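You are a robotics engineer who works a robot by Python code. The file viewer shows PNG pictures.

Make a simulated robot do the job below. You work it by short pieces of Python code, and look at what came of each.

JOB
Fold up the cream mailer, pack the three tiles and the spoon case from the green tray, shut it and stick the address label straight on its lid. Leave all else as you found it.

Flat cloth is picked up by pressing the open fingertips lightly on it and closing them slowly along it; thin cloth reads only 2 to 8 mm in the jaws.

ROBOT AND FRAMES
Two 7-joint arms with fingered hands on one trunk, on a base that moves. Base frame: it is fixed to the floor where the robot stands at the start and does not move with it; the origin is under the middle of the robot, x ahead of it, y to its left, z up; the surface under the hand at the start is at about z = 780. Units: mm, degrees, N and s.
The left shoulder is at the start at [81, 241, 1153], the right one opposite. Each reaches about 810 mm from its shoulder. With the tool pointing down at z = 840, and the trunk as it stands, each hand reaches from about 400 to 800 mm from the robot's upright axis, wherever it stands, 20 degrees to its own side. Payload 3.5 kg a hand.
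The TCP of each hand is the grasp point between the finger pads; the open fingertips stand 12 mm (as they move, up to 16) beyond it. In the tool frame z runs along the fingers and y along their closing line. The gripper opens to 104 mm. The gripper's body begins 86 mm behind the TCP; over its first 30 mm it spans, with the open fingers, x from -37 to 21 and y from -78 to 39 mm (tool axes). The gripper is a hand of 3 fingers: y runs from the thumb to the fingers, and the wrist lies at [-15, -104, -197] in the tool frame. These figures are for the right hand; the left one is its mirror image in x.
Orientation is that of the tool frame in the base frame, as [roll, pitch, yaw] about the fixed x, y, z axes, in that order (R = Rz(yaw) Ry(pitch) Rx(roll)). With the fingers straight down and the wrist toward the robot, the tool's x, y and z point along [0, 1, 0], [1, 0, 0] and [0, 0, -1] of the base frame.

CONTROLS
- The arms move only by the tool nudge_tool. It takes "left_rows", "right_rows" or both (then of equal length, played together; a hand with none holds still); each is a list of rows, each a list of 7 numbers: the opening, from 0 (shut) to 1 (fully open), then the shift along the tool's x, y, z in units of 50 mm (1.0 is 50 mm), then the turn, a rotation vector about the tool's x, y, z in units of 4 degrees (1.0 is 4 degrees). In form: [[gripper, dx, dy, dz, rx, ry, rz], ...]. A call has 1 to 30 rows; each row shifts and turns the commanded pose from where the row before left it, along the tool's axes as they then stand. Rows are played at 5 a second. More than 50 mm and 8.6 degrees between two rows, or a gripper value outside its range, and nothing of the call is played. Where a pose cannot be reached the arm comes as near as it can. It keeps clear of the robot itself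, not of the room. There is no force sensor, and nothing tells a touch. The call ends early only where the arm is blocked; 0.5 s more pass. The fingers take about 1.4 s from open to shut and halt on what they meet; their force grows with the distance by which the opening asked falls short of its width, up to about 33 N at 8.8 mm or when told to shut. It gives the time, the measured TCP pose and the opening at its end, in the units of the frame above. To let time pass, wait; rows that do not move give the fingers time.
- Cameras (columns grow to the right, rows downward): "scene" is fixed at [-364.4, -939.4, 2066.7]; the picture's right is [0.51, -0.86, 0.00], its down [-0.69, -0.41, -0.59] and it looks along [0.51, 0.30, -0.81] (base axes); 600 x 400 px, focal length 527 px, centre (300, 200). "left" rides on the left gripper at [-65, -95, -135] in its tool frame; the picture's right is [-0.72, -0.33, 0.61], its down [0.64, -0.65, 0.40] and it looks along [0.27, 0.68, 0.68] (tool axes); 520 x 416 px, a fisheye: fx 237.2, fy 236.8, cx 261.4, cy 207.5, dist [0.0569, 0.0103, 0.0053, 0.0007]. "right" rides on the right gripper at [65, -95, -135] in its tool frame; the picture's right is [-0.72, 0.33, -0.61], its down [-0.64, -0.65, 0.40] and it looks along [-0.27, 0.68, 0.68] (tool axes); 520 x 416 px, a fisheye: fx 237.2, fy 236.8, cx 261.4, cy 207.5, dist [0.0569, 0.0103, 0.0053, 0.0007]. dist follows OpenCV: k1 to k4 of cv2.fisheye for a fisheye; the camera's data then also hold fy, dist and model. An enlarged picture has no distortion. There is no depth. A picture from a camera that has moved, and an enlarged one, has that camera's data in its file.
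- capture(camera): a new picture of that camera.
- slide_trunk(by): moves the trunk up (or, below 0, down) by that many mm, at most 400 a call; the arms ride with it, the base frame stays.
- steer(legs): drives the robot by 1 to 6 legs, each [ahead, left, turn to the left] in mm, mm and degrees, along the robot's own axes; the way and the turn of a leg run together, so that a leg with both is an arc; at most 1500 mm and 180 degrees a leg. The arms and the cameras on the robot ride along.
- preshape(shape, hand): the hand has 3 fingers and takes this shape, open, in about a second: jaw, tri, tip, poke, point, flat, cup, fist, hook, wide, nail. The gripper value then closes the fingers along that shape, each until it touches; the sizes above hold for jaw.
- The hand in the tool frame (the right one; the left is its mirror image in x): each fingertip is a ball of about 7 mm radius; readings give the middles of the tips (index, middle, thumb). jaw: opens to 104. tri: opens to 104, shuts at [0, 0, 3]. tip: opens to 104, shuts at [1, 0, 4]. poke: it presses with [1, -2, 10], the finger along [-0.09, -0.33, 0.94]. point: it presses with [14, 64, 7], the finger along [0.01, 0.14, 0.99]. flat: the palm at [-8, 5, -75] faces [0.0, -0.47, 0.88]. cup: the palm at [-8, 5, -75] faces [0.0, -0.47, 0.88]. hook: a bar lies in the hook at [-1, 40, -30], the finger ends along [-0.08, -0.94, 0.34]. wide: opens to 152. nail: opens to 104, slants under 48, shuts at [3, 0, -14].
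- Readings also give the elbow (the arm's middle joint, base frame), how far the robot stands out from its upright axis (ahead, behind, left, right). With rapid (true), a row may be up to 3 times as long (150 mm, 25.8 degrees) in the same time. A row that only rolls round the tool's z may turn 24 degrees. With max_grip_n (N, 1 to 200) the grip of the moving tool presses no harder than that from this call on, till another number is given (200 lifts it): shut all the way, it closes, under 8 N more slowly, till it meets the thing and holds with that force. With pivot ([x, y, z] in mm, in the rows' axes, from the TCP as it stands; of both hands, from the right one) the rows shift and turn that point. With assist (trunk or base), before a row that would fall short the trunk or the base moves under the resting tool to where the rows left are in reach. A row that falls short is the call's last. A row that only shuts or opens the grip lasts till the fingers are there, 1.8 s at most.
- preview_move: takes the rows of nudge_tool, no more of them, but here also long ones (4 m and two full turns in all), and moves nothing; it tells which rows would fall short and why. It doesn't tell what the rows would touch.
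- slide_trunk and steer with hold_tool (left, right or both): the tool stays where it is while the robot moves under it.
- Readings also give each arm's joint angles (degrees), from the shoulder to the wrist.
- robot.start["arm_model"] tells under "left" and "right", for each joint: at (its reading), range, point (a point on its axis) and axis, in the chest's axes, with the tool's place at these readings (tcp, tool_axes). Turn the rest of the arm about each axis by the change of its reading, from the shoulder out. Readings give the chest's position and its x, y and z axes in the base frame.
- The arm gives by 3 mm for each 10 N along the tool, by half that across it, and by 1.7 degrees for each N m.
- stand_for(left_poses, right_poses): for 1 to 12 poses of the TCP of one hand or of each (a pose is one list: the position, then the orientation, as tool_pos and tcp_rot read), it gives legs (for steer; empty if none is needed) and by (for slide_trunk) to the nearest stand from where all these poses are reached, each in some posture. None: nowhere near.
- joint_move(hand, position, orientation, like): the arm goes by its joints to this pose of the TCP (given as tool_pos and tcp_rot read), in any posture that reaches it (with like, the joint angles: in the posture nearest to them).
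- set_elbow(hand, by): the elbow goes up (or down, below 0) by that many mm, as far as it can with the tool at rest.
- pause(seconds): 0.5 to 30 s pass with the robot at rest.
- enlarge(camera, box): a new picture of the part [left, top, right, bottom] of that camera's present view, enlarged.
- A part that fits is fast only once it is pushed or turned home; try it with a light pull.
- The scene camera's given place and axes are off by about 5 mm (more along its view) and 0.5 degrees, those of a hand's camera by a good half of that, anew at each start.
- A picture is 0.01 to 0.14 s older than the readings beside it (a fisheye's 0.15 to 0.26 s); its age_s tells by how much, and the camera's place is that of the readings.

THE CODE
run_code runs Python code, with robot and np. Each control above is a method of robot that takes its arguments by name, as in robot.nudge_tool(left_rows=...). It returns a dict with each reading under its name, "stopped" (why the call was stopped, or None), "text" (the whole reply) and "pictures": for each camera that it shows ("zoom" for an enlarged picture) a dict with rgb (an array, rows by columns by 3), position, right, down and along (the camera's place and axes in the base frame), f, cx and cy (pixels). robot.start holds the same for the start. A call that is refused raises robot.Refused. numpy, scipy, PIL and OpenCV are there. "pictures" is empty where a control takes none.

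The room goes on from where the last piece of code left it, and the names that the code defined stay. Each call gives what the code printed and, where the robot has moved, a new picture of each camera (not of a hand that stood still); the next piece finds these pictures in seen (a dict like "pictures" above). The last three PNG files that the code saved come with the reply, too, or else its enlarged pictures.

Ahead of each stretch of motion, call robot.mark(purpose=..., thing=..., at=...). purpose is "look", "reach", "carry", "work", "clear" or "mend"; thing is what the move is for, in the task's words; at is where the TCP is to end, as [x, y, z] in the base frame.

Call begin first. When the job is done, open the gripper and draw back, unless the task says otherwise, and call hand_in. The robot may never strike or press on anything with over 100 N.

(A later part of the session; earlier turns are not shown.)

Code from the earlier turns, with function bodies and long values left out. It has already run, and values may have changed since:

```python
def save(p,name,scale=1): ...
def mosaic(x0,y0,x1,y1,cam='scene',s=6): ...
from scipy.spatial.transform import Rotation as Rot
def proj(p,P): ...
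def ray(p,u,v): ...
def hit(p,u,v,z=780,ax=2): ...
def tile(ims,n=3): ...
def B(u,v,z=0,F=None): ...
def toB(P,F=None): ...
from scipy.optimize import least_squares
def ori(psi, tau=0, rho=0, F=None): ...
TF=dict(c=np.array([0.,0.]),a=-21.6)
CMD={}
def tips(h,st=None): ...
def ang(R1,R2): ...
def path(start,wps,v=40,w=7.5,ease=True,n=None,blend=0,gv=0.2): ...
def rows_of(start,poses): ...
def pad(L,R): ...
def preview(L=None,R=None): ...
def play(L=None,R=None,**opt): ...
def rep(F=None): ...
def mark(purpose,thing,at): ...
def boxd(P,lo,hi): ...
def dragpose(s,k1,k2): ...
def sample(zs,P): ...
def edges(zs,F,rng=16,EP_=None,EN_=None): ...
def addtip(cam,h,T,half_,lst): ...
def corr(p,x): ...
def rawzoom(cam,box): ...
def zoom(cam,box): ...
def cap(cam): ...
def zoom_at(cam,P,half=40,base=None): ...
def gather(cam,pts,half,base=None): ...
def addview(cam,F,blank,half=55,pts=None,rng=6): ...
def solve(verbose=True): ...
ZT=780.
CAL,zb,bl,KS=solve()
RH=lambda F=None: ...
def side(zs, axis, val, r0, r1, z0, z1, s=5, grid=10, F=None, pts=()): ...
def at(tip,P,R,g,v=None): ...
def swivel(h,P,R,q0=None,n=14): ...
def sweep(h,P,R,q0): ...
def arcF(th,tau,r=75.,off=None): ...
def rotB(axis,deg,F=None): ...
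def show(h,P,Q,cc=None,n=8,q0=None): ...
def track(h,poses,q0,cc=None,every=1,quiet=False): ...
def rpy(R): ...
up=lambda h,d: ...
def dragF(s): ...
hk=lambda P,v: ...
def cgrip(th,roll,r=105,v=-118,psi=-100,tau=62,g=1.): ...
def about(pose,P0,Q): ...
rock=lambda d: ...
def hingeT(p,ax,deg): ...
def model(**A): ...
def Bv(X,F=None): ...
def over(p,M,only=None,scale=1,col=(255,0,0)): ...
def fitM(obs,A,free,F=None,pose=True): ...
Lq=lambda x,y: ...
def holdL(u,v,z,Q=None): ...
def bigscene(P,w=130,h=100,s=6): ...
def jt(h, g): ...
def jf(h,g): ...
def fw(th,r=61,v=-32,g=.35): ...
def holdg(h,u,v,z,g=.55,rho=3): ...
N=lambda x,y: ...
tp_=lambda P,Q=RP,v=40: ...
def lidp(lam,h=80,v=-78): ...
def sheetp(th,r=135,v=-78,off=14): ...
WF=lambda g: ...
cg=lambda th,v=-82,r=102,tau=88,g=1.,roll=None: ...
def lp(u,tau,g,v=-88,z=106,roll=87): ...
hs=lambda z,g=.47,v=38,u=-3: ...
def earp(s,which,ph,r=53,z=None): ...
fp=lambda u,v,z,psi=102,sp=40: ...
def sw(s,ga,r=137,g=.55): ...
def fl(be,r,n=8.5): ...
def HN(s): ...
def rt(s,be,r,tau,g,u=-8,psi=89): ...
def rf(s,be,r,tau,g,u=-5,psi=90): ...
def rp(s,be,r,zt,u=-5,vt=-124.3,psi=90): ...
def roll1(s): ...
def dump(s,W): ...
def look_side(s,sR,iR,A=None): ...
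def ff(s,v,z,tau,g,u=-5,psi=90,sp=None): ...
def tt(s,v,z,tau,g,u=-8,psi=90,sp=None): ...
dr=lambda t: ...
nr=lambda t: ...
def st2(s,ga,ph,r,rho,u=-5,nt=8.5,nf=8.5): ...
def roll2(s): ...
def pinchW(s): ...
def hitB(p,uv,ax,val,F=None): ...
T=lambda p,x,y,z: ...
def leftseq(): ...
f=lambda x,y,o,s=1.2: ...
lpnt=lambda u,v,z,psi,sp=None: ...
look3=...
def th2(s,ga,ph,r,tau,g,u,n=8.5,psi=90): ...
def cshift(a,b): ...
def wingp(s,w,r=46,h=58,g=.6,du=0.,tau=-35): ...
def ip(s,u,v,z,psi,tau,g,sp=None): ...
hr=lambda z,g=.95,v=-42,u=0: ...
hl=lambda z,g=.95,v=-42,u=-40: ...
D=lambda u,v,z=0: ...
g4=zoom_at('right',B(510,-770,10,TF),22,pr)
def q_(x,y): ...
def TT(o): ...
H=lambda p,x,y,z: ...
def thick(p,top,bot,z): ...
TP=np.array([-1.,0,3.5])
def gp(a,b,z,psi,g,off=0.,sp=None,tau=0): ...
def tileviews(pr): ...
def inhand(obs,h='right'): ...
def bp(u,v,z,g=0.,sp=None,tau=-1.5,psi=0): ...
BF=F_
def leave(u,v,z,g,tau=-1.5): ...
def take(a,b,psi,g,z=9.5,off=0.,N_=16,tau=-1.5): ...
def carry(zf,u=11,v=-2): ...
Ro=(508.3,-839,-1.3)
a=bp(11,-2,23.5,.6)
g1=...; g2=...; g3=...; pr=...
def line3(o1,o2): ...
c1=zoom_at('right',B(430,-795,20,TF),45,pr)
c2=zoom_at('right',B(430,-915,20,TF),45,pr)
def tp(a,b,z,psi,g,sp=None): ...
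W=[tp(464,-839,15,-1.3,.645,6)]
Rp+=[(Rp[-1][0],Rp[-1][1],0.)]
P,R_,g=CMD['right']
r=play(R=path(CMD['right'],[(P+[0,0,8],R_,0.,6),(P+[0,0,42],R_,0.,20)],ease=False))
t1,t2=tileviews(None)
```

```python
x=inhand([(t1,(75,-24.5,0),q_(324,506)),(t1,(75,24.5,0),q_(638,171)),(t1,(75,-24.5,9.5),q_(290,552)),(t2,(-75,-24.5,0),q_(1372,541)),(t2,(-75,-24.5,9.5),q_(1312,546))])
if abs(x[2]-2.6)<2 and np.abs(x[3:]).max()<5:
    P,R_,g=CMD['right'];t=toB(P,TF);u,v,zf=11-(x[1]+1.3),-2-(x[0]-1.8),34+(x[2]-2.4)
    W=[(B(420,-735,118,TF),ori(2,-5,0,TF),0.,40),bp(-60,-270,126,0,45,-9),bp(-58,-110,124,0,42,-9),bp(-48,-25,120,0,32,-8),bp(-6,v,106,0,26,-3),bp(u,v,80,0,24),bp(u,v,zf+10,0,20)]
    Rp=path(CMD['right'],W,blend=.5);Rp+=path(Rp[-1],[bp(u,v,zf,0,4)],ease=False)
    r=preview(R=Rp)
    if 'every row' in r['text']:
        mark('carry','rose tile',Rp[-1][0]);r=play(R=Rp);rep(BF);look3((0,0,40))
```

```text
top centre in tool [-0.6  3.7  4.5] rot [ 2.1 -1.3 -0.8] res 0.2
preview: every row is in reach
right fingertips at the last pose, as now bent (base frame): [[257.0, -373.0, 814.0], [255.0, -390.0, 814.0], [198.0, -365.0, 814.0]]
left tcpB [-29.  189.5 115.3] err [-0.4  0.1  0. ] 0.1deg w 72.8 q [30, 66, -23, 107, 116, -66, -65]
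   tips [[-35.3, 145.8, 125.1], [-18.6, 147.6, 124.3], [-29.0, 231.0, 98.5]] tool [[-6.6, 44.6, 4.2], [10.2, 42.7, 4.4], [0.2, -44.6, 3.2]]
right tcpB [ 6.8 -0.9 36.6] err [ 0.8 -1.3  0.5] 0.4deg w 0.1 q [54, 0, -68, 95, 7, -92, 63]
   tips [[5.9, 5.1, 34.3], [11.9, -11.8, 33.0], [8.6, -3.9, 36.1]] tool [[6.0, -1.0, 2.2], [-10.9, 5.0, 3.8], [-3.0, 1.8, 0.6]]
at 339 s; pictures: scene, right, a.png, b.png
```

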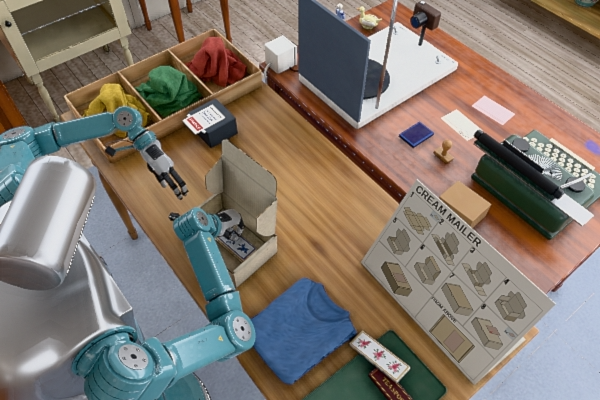

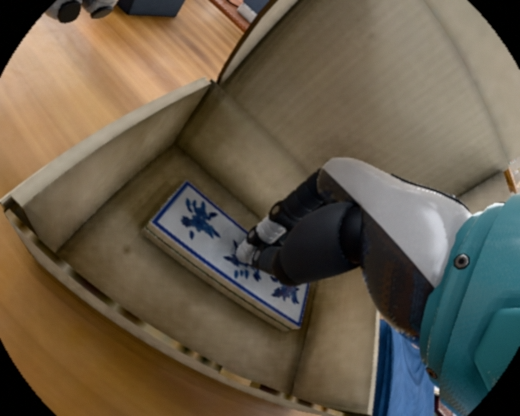

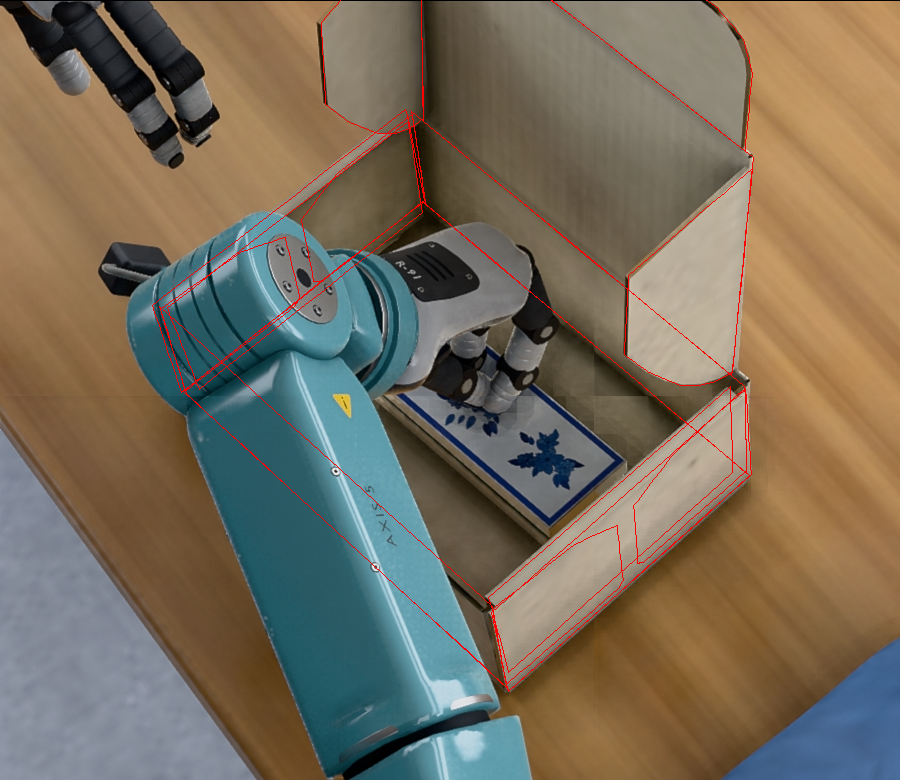

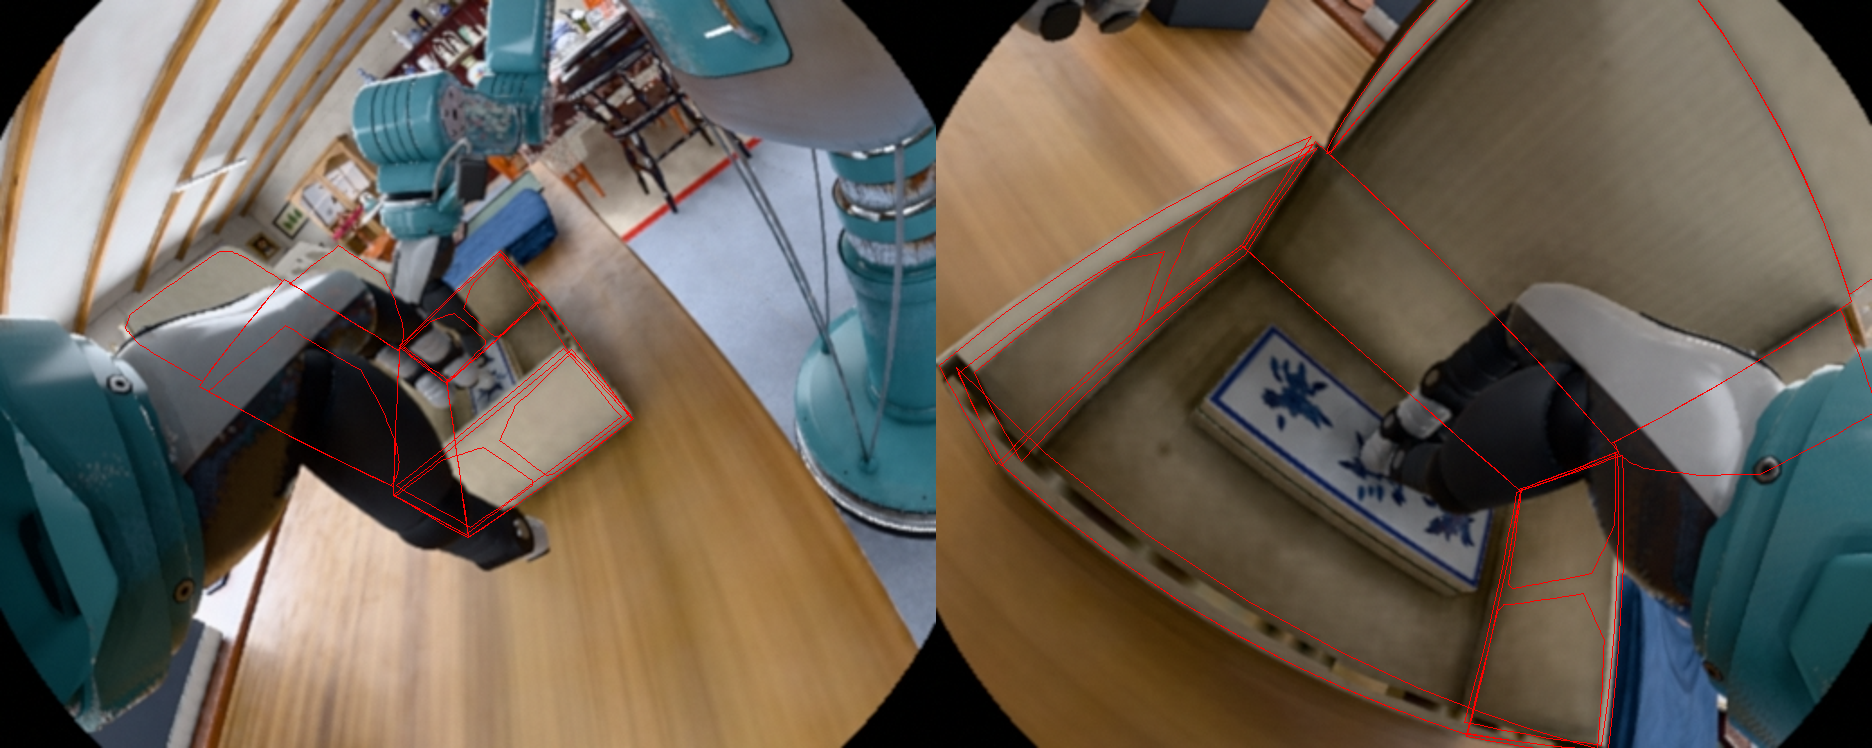

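```python
zg2=corr(mosaic(320,315,460,400,s=6),CAL[0]);save(zg2,'a.png',2)
```

```text
at 339 s; pictures: a.png
```

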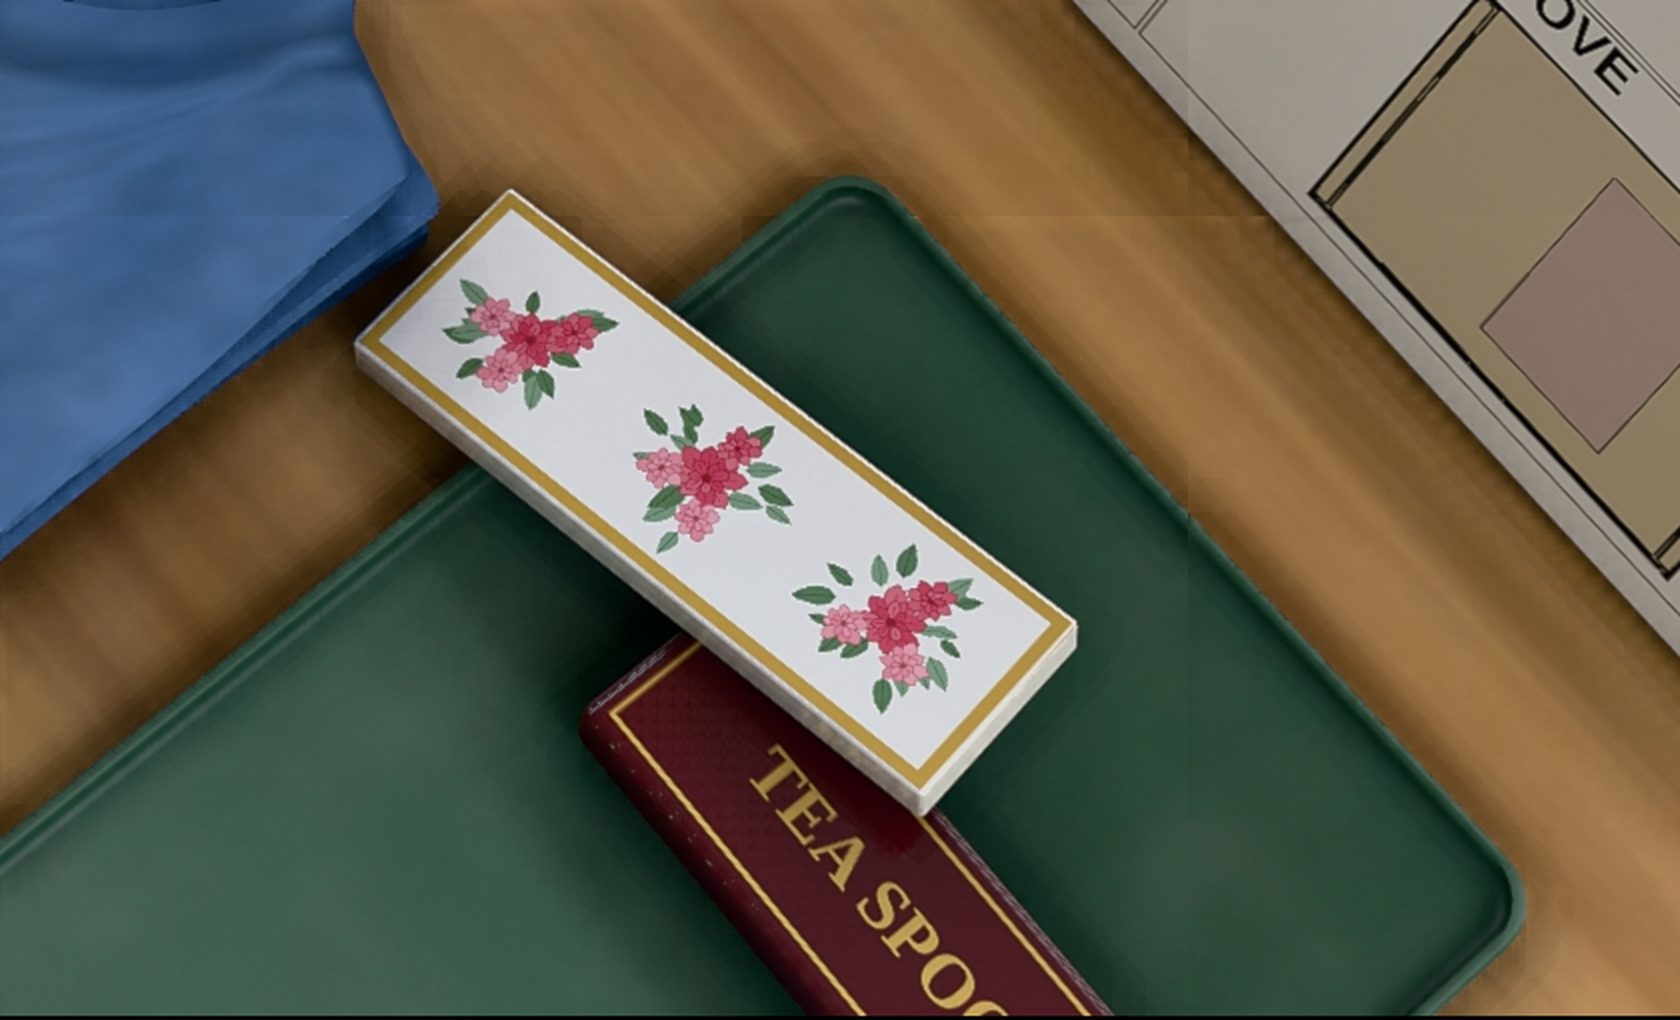

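```python
def objfit(obs,x0,F=TF):
    o=B(0,0,0,F);R0=Rot.from_euler('z',F['a'],degrees=True).as_matrix()
    def fn(x):
        Q=R0@Rot.from_euler('ZYX',x[3:],degrees=True).as_matrix();res=[]
        for p,X,uv in obs:
            Wp=B(*x[:3],F)+Q@np.array(X,float);res+=list((proj(p,Wp)-uv)*((Wp-p['position'])@p['along'])/p['f'])
        return np.r_[res,(x[2]-x0[2])*.1]
    s=least_squares(fn,x0);print('top centre',s.x[:3].round(1),'yaw,pitch,roll',s.x[3:].round(1),'res',np.abs(s.fun[:-1]).max().round(1));return s.x
sobs=[(zg2,X,np.array(uv)/2) for X,uv in (((-24.5,75,0),(356,343)),((24.5,75,0),(511,189)),((24.5,-75,0),(1076,622)),((-24.5,-75,0),(922,793)),((-24.5,75,-9.5),(356,362)),((-24.5,-75,-9.5),(922,817)),((24.5,-75,-9.5),(1077,645)))]
xr=objfit(sobs,[455,-765,23,8,0,-8])
P,R_,g=CMD['right']
W=[(P+[0,0,14],R_,.2,14),bp(2,0,102,.6,30,-4),bp(-46,-22,122,.62,36,-9),bp(-58,-150,126,.65,45,-9),gp(xr[0]-60,xr[1]+90,112,5,.66,0,45,-4),gp(xr[0],xr[1],72,xr[3],.66,0,30,-1.5)]
Rp=path(CMD['right'],W,blend=.5,gv=.14)
r=preview(R=Rp)
if 'every row' in r['text']:
    mark('mend','rose tile',B(xr[0],xr[1],20,TF))
    r=play(R=Rp);rep(TF)
    pr=cap('right');t1=zoom_at('right',B(xr[0]-10,xr[1]+60,15,TF),55,pr);t2=zoom_at('right',B(xr[0]-10,xr[1]-50,28,TF),55,pr);save(tile([t1,t2],2),'a.png',1.7)
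```

```text
top centre [ 450.  -769.    23.7] yaw,pitch,roll [  6.3   1.6 -12.4] res 0.5
preview: every row is in reach
right fingertips at the last pose, as now bent (base frame): [[134.0, -873.0, 855.0], [136.0, -891.0, 854.0], [135.0, -882.0, 858.0]]
left tcpB [285.2 -80.8 115.3] err [-0.2  0.1  0. ] 0.1deg w 72.8 q [30, 66, -23, 107, 116, -66, -65]
   tips [[285.4, -125.0, 125.1], [301.7, -120.7, 124.3], [279.0, -39.8, 98.5]] tool [[-6.6, 44.6, 4.2], [10.2, 42.7, 4.4], [0.2, -44.6, 3.2]]
right tcpB [ 448.7 -767.6   77.7] err [-1.1  0.3  2.2] 0.2deg w 69.3 q [47, 62, -35, 88, 61, -56, 10]
   tips [[488.6, -757.4, 74.4], [491.2, -774.1, 74.8], [407.2, -772.5, 73.5]] tool [[5.8, 40.7, 4.5], [-11.1, 41.4, 4.1], [-0.3, -41.9, 3.0]]
at 343 s; pictures: scene, right, a.png
```

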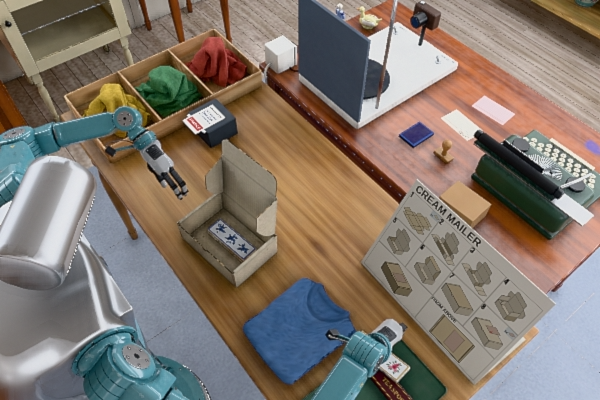

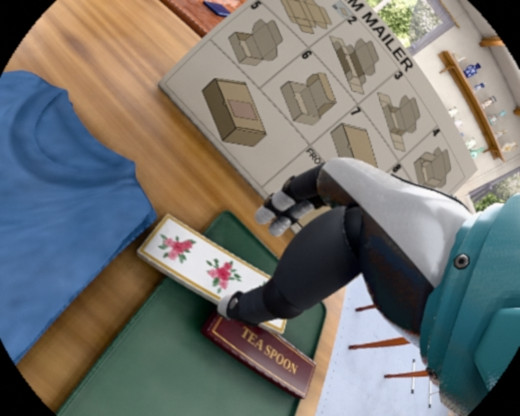

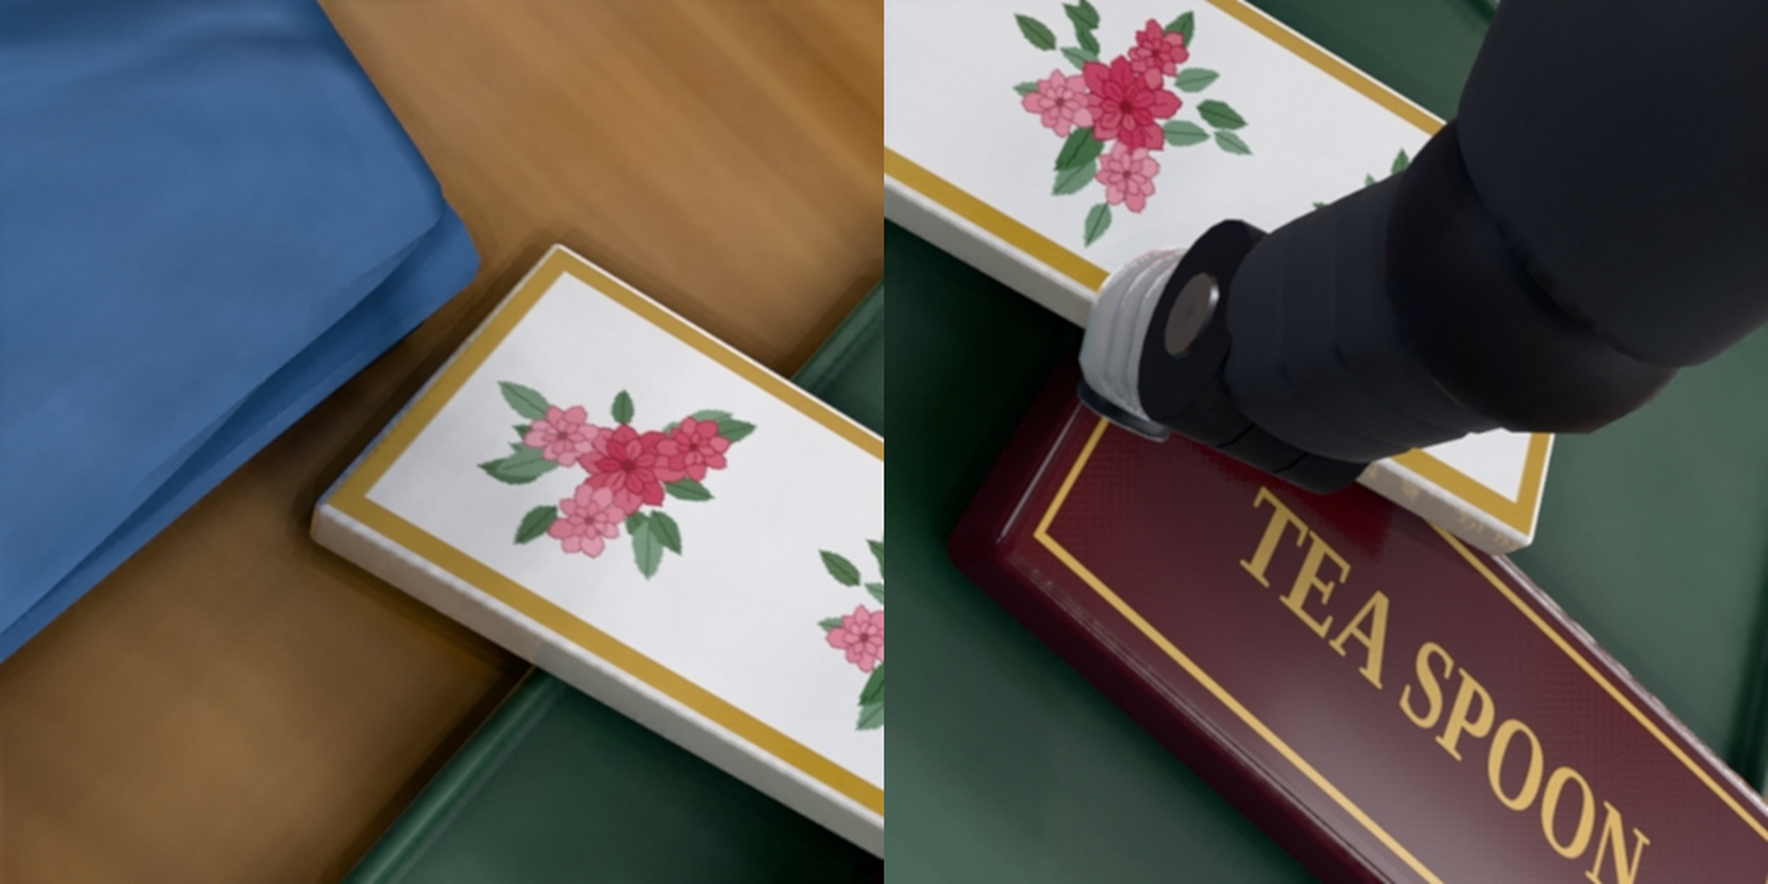

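```python
xr=objfit(sobs+[(t1,(-24.5,75,0),q_(316,502)),(t1,(24.5,75,0),q_(557,243)),(t1,(-24.5,75,-9.5),q_(311,538)),(t2,(-24.5,-75,0),q_(1533,545)),(t2,(-24.5,-75,-9.5),q_(1497,555))],xr)
Qo=Rot.from_euler('z',TF['a'],degrees=True).as_matrix()@Rot.from_euler('ZYX',xr[3:],degrees=True).as_matrix()
Rg=Qo@np.array([[0,1,0],[1,0,0],[0,0,-1.]]).T@Rot.from_euler('x',-1.0,degrees=True).as_matrix()
Cg=B(*xr[:3],TF)+Qo@[1.2,1.5,-4.5]+[0,0,-2.3]
gq=lambda d,g,sp=None:at(TP,Cg+Qo@[0,0,d],Rg,g,sp)
Rp=path(CMD['right'],[gq(24,.64,16),gq(0,.64,8)],w=5,blend=.2)
r=preview(R=Rp)
if 'every row' in r['text']:
    mark('mend','rose tile',Rp[-1][0])
    r=play(R=Rp);rep(TF)
    print([ (Qo.T@(t-B(*xr[:3],TF))).round(1).tolist() for t in tips('right')])
    pr=cap('right');save(pr,'a.png',2)
```

```text
top centre [ 449.4 -770.3   28.3] yaw,pitch,roll [  5.8   1.6 -13.4] res 2.3
preview: every row is in reach
right fingertips at the last pose, as now bent (base frame): [[175.0, -886.0, 801.0], [170.0, -901.0, 805.0], [94.0, -868.0, 804.0]]
left tcpB [284.9 -80.8 115.3] err [-0.4  0.1  0. ] 0.1deg w 72.8 q [30, 66, -23, 107, 116, -66, -65]
   tips [[285.2, -125.0, 125.1], [301.5, -120.7, 124.3], [278.8, -39.8, 98.5]] tool [[-6.6, 44.6, 4.2], [10.2, 42.7, 4.4], [0.2, -44.6, 3.2]]
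right tcpB [ 448.5 -767.8   26.9] err [-1.7  0.2  2.5] 0.2deg w 68.3 q [46, 56, -41, 89, 40, -58, 17]
   tips [[487.4, -759.1, 20.6], [490.0, -774.3, 25.4], [407.9, -772.8, 25.2]] tool [[5.8, 39.6, 4.5], [-10.3, 40.6, 3.5], [-0.2, -40.9, 2.4]]
[[39.1, 8.7, -4.7], [40.1, -7.4, -3.6], [-41.4, 2.6, -3.7]]
at 345 s; pictures: scene, right, a.png
```

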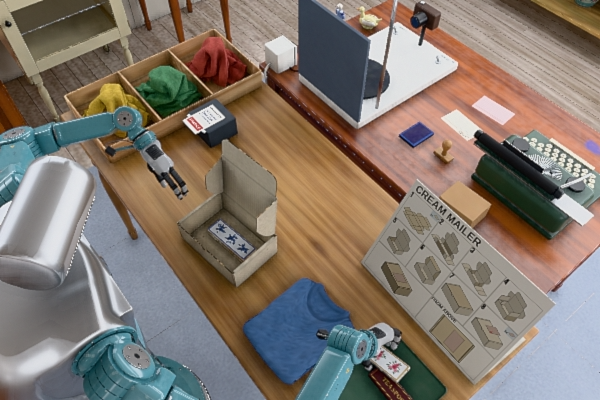

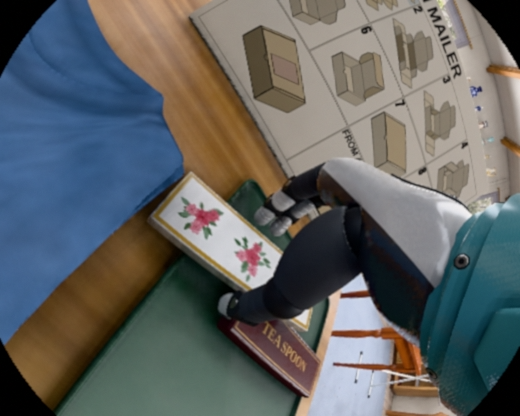

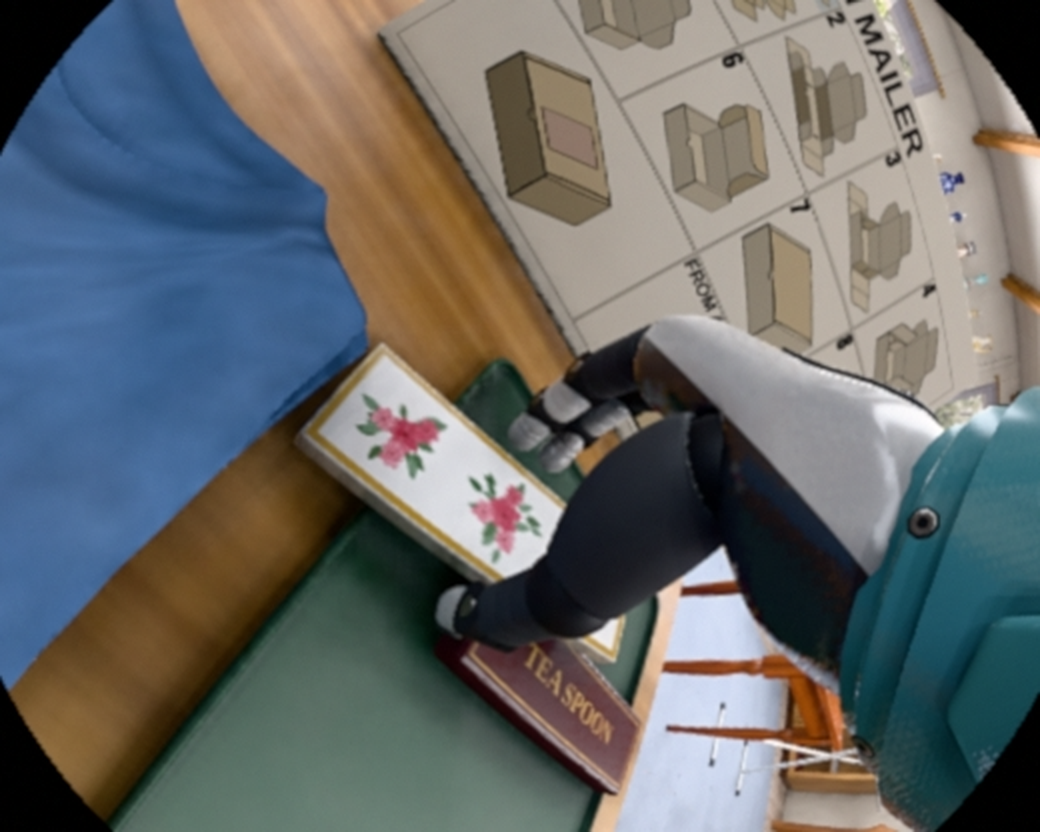

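```python
t1,t2=tileviews(None);save(tile([t1,t2],2),'a.png',1.7)
```

```text
at 345 s; pictures: a.png
```

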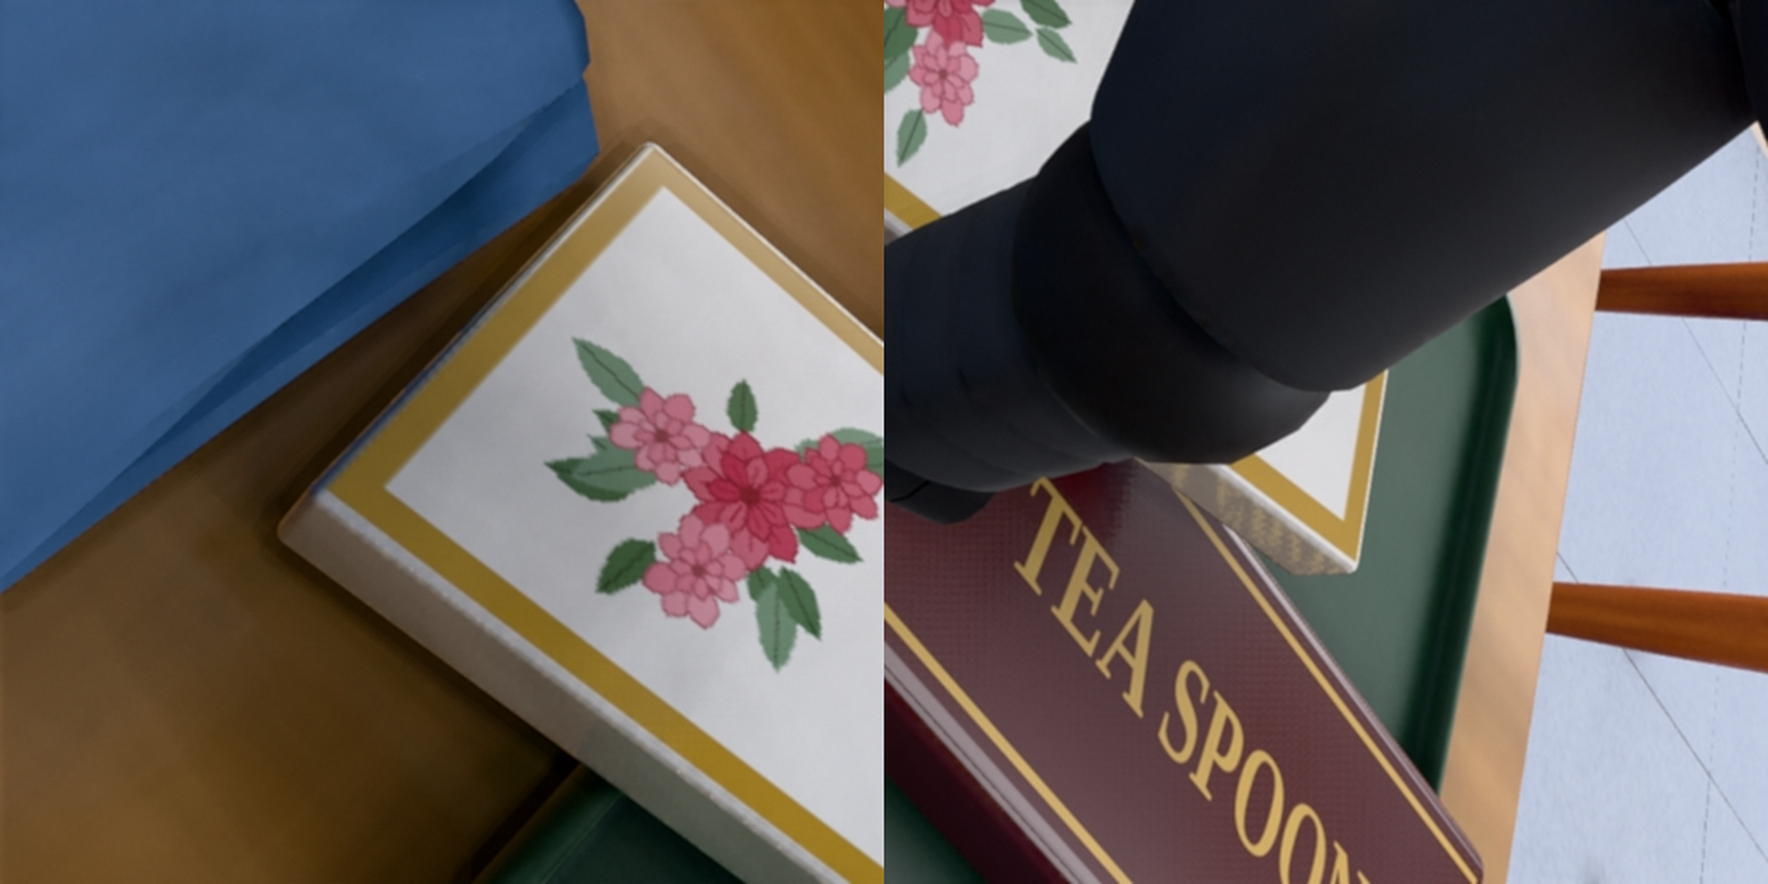

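```python
x=inhand([(t1,(75,-24.5,0),q_(311,493)),(t1,(75,24.5,0),q_(651,142)),(t1,(75,-24.5,9.5),q_(277,535)),(t2,(-75,-24.5,0),q_(1357,571)),(t2,(-75,-24.5,9.5),q_(1293,575))])
dz=np.clip(x[2]-(-1.0),-3,5);print(dz)
P,R_,g=CMD['right'];P2=P+R_@[np.clip(x[0]+1,-3,3),np.clip(x[1]-1,-3,3),dz]
r=play(R=[(P2,R_,.55),(P2,R_,.55),(P2,R_,0.)],max_grip_n=18);rep(TF)
Rl=ori(6,-1.5,0,TF)
mark('carry','rose tile',B(11,-2,34))
r=play(R=path(CMD['right'],[(P2+[0,0,8],R_,0.,6),(P2+[0,0,48],Rl,0.,16)],w=5,ease=False));rep(TF)
t1,t2=tileviews(None);save(tile([t1,t2],2),'a.png',1.7)
```

```text
top centre in tool [-0.2  0.4  3.2] rot [ 0.2  1.  -0.3] res 0.2
4.15876703442728
left tcpB [285.  -80.9 115.3] err [-0.3 -0.   0. ] 0.1deg w 72.8 q [30, 66, -23, 107, 116, -66, -65]
   tips [[285.2, -125.1, 125.1], [301.5, -120.8, 124.3], [278.8, -39.9, 98.5]] tool [[-6.6, 44.6, 4.2], [10.2, 42.7, 4.4], [0.2, -44.6, 3.2]]
right tcpB [ 447.8 -768.3   23.3] err [-1.9 -0.1  3.1] 0.2deg w 45.5 q [46, 56, -41, 89, 40, -57, 17]
   tips [[476.3, -760.1, 17.6], [479.2, -777.1, 21.8], [416.6, -772.4, 21.1]] tool [[6.3, 29.3, 3.9], [-11.4, 30.3, 3.9], [-0.2, -31.4, 2.7]]
left tcpB [285.1 -80.8 115.3] err [-0.3  0.   0. ] 0.1deg w 72.8 q [30, 66, -23, 107, 116, -66, -65]
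   tips [[285.3, -125.0, 125.1], [301.6, -120.7, 124.3], [278.9, -39.9, 98.5]] tool [[-6.6, 44.6, 4.2], [10.2, 42.7, 4.4], [0.2, -44.6, 3.2]]
right tcpB [ 447.9 -766.8   71.8] err [-1.8  1.5  3.6] 0.2deg w 42.2 q [47, 62, -37, 88, 61, -55, 11]
   tips [[475.6, -757.6, 67.8], [478.2, -774.8, 68.4], [417.6, -771.0, 67.7]] tool [[6.3, 28.3, 4.8], [-11.1, 29.2, 4.2], [-1.2, -30.7, 3.2]]
at 349 s; pictures: scene, right, a.png
```

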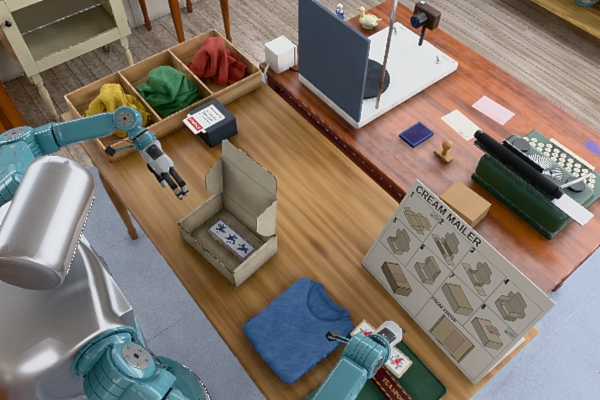

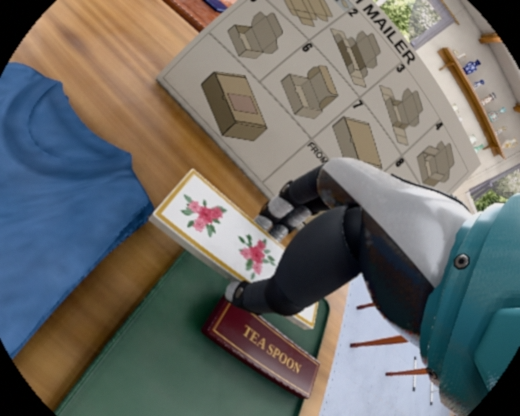

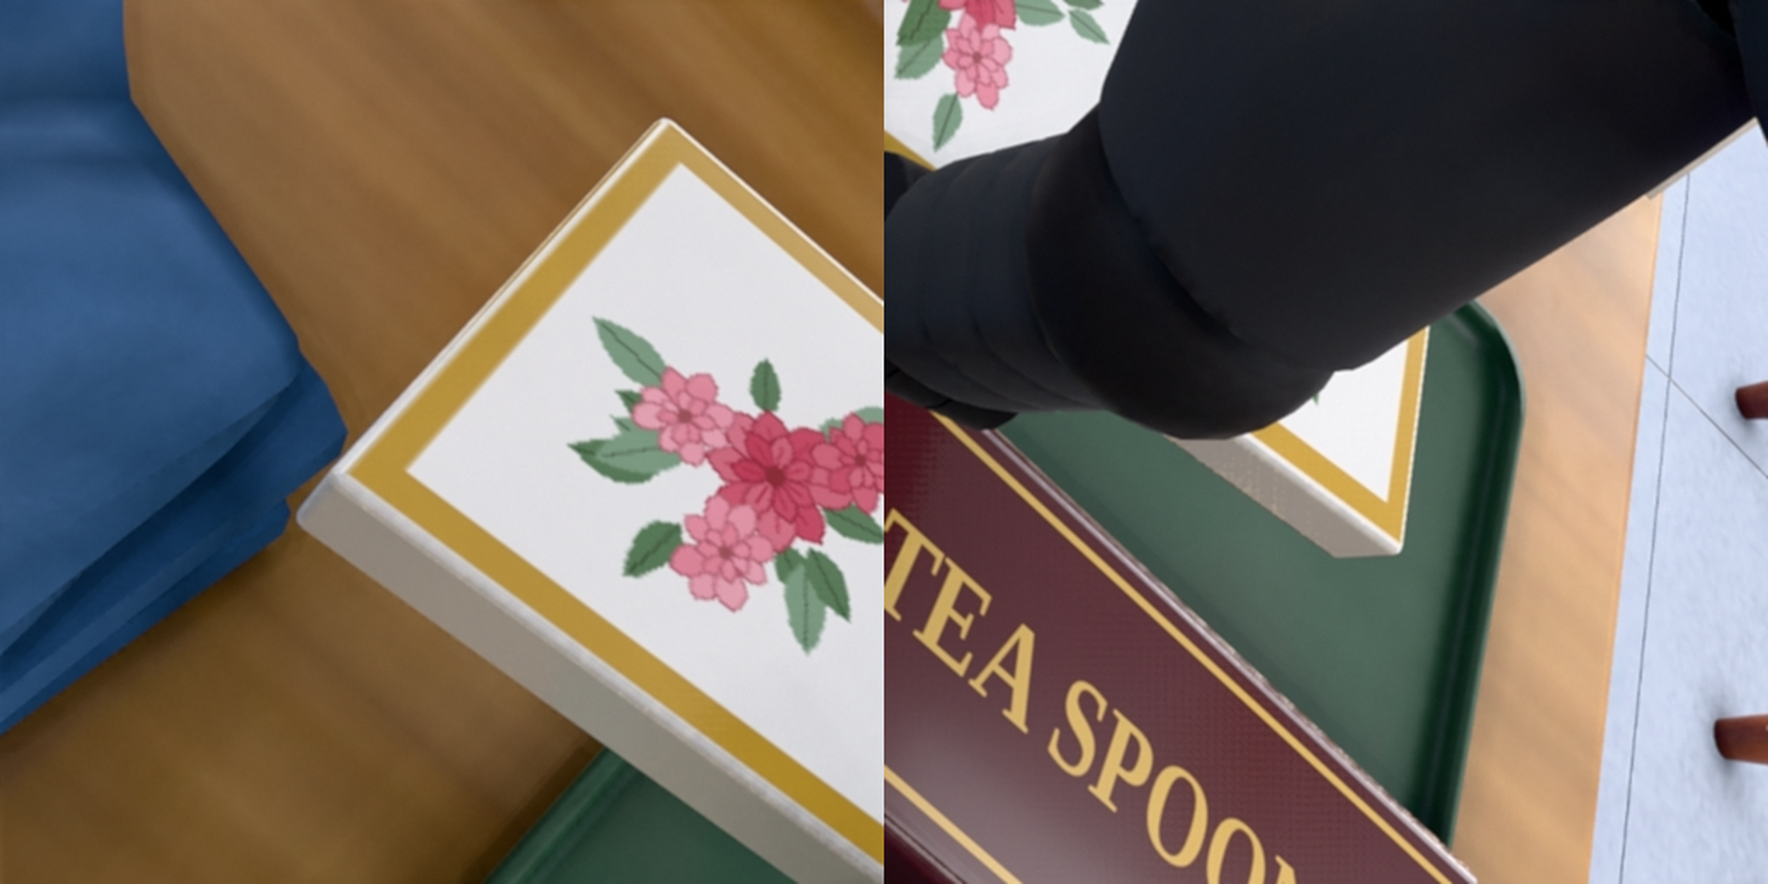

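```python
x=inhand([(t1,(75,-24.5,0),q_(335,470)),(t1,(75,24.5,0),q_(665,118)),(t1,(75,-24.5,9.5),q_(294,518)),(t2,(-75,-24.5,0),q_(1401,551)),(t2,(-75,-24.5,9.5),q_(1335,558))])
zs=bigscene(B(0,0,20),w=80,h=70,s=6);save(zs,'a.png',1.5)
if x[2]<1.2 and np.abs(x[3:]).max()<5:
    u,v,zf=12-(x[1]+1.3),-2-(x[0]-1.8),34+(x[2]-2.4)
    W=[(B(390,-690,118,TF),ori(4,-5,0,TF),0.,34),bp(-60,-270,126,0,42,-9),bp(-58,-110,124,0,40,-9),bp(-48,-25,120,0,30,-8),bp(-6,v,106,0,26,-3),bp(u,v,80,0,24),bp(u,v,zf+11,0,18)]
    Rp=path(CMD['right'],W,blend=.6);Rp+=path(Rp[-1],[bp(u,v,zf,0,4)],ease=False)
    r=preview(R=Rp)
    if 'every row' in r['text']:
        mark('carry','rose tile',Rp[-1][0]);r=play(R=Rp);rep(BF);look3((0,0,40))
```

```text
top centre in tool [-0.2  0.8 -2.8] rot [ 2.   1.2 -1.4] res 0.2
preview: every row is in reach
right fingertips at the last pose, as now bent (base frame): [[259.0, -374.0, 807.0], [256.0, -390.0, 807.0], [199.0, -367.0, 807.0]]
left tcpB [-28.9 189.6 115.2] err [-0.3  0.2 -0.1] 0.1deg w 72.8 q [30, 66, -23, 107, 116, -66, -65]
   tips [[-35.3, 145.8, 125.0], [-18.5, 147.6, 124.2], [-28.9, 231.0, 98.4]] tool [[-6.6, 44.6, 4.2], [10.2, 42.7, 4.4], [0.2, -44.6, 3.2]]
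right tcpB [ 8.5  0.7 29.8] err [-1.4  0.7  1. ] 0.3deg w 42.1 q [54, 0, -68, 94, 7, -91, 63]
   tips [[36.9, 6.9, 25.7], [37.8, -10.5, 26.4], [-22.3, 1.0, 26.2]] tool [[6.3, 28.3, 4.8], [-11.1, 29.2, 4.2], [0.1, -30.9, 2.8]]
at 354 s; pictures: scene, right, a.png, b.png
```

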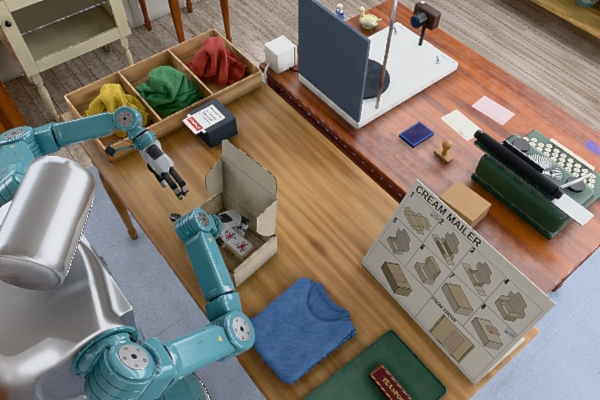

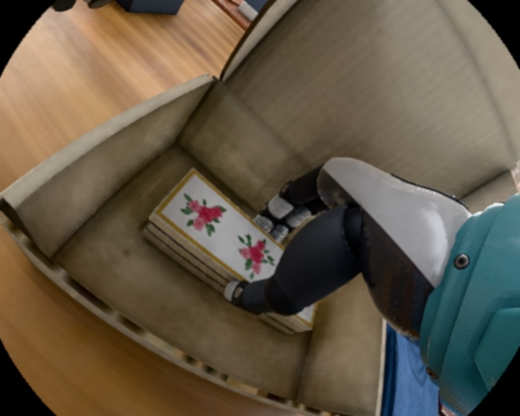

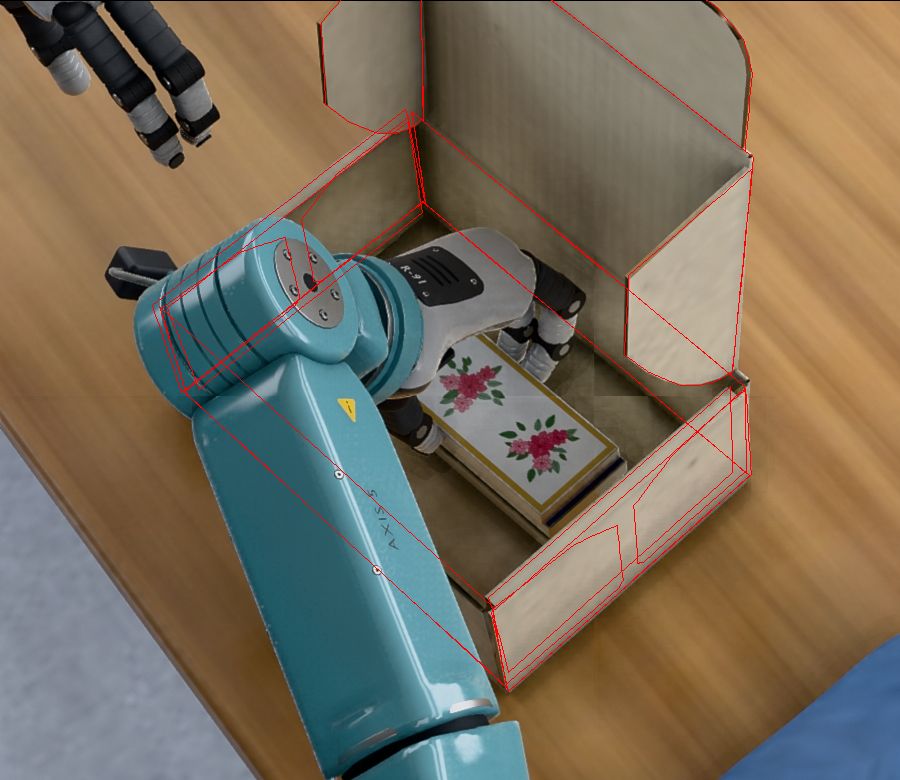

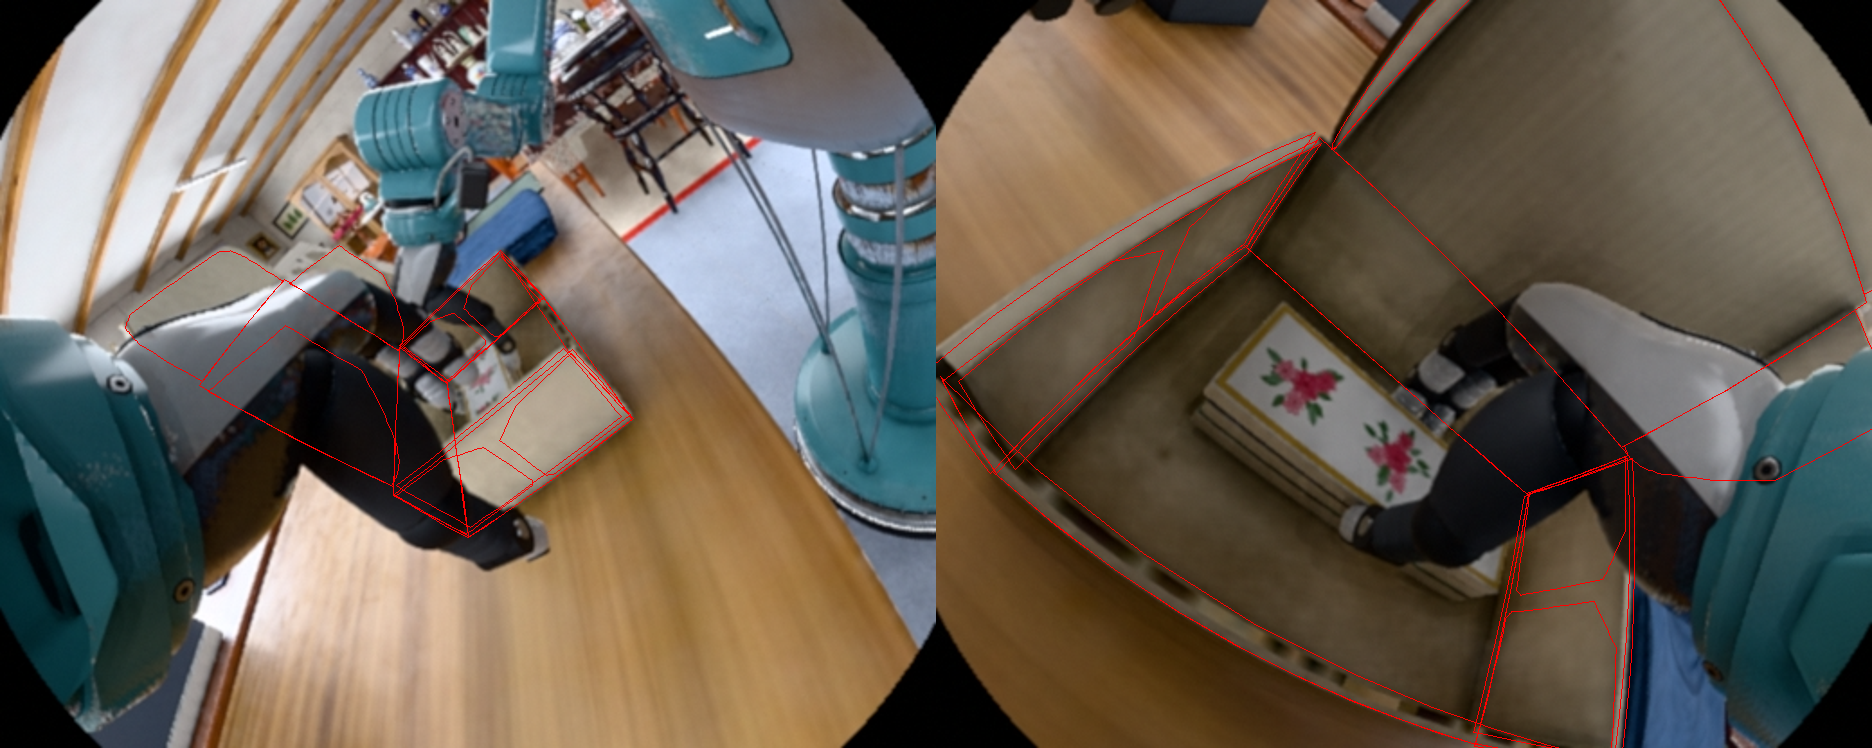

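```python
print('case corner now',toB(hit(zg2,610/2,713/2,ZT+20),TF).round(1),toB(hit(zg2,862/2,1015/2,ZT+20),TF).round(1))
Cs=(429,-858.4,-0.7)
P,R_,g=CMD['right'];P=P-[0,0,1]
W=leave(10,0,28,.6)+[gp(Cs[0]-55,Cs[1]+115,108,0,.6,0,45,-4),gp(Cs[0],Cs[1],62,Cs[2],.58,0,35,-1.5),gp(Cs[0]+1.5,Cs[1],32,Cs[2],.58,0,16,-1.5)]
Rp=[(P,R_,0.),(P,R_,.5),(P,R_,.6),(P,R_,.6)]+path((P,R_,.6),W,blend=.5)
r=preview(R=Rp)
if 'every row' in r['text']:
    mark('reach','spoon case',gp(Cs[0],Cs[1],13,Cs[2],.6)[0])
    r=play(R=Rp);rep(TF)
    t1,t2=tileviews(None);save(tile([t1,t2],2),'a.png',1.7)
```

```text
case corner now [ 402.7 -791.6   20. ] [ 401.5 -865.7   20. ]
preview: every row is in reach
right fingertips at the last pose, as now bent (base frame): [[111.0, -960.0, 814.0], [105.0, -976.0, 814.0], [54.0, -943.0, 814.0]]
left tcpB [285.  -80.7 115.3] err [-0.3  0.1  0. ] 0.1deg w 72.8 q [30, 66, -23, 107, 116, -66, -65]
   tips [[285.3, -125.0, 125.1], [301.6, -120.6, 124.3], [278.9, -39.8, 98.5]] tool [[-6.6, 44.6, 4.2], [10.2, 42.7, 4.4], [0.2, -44.6, 3.2]]
right tcpB [ 427.5 -856.9   36. ] err [-3.   0.5  0.5] 0.2deg w 60.8 q [40, 65, -32, 77, 68, -47, 2]
   tips [[464.6, -851.9, 33.1], [465.3, -868.7, 32.4], [389.9, -856.1, 31.0]] tool [[5.5, 37.0, 4.0], [-11.3, 37.9, 4.6], [0.3, -37.7, 3.9]]
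at 360 s; pictures: scene, right, a.png
```

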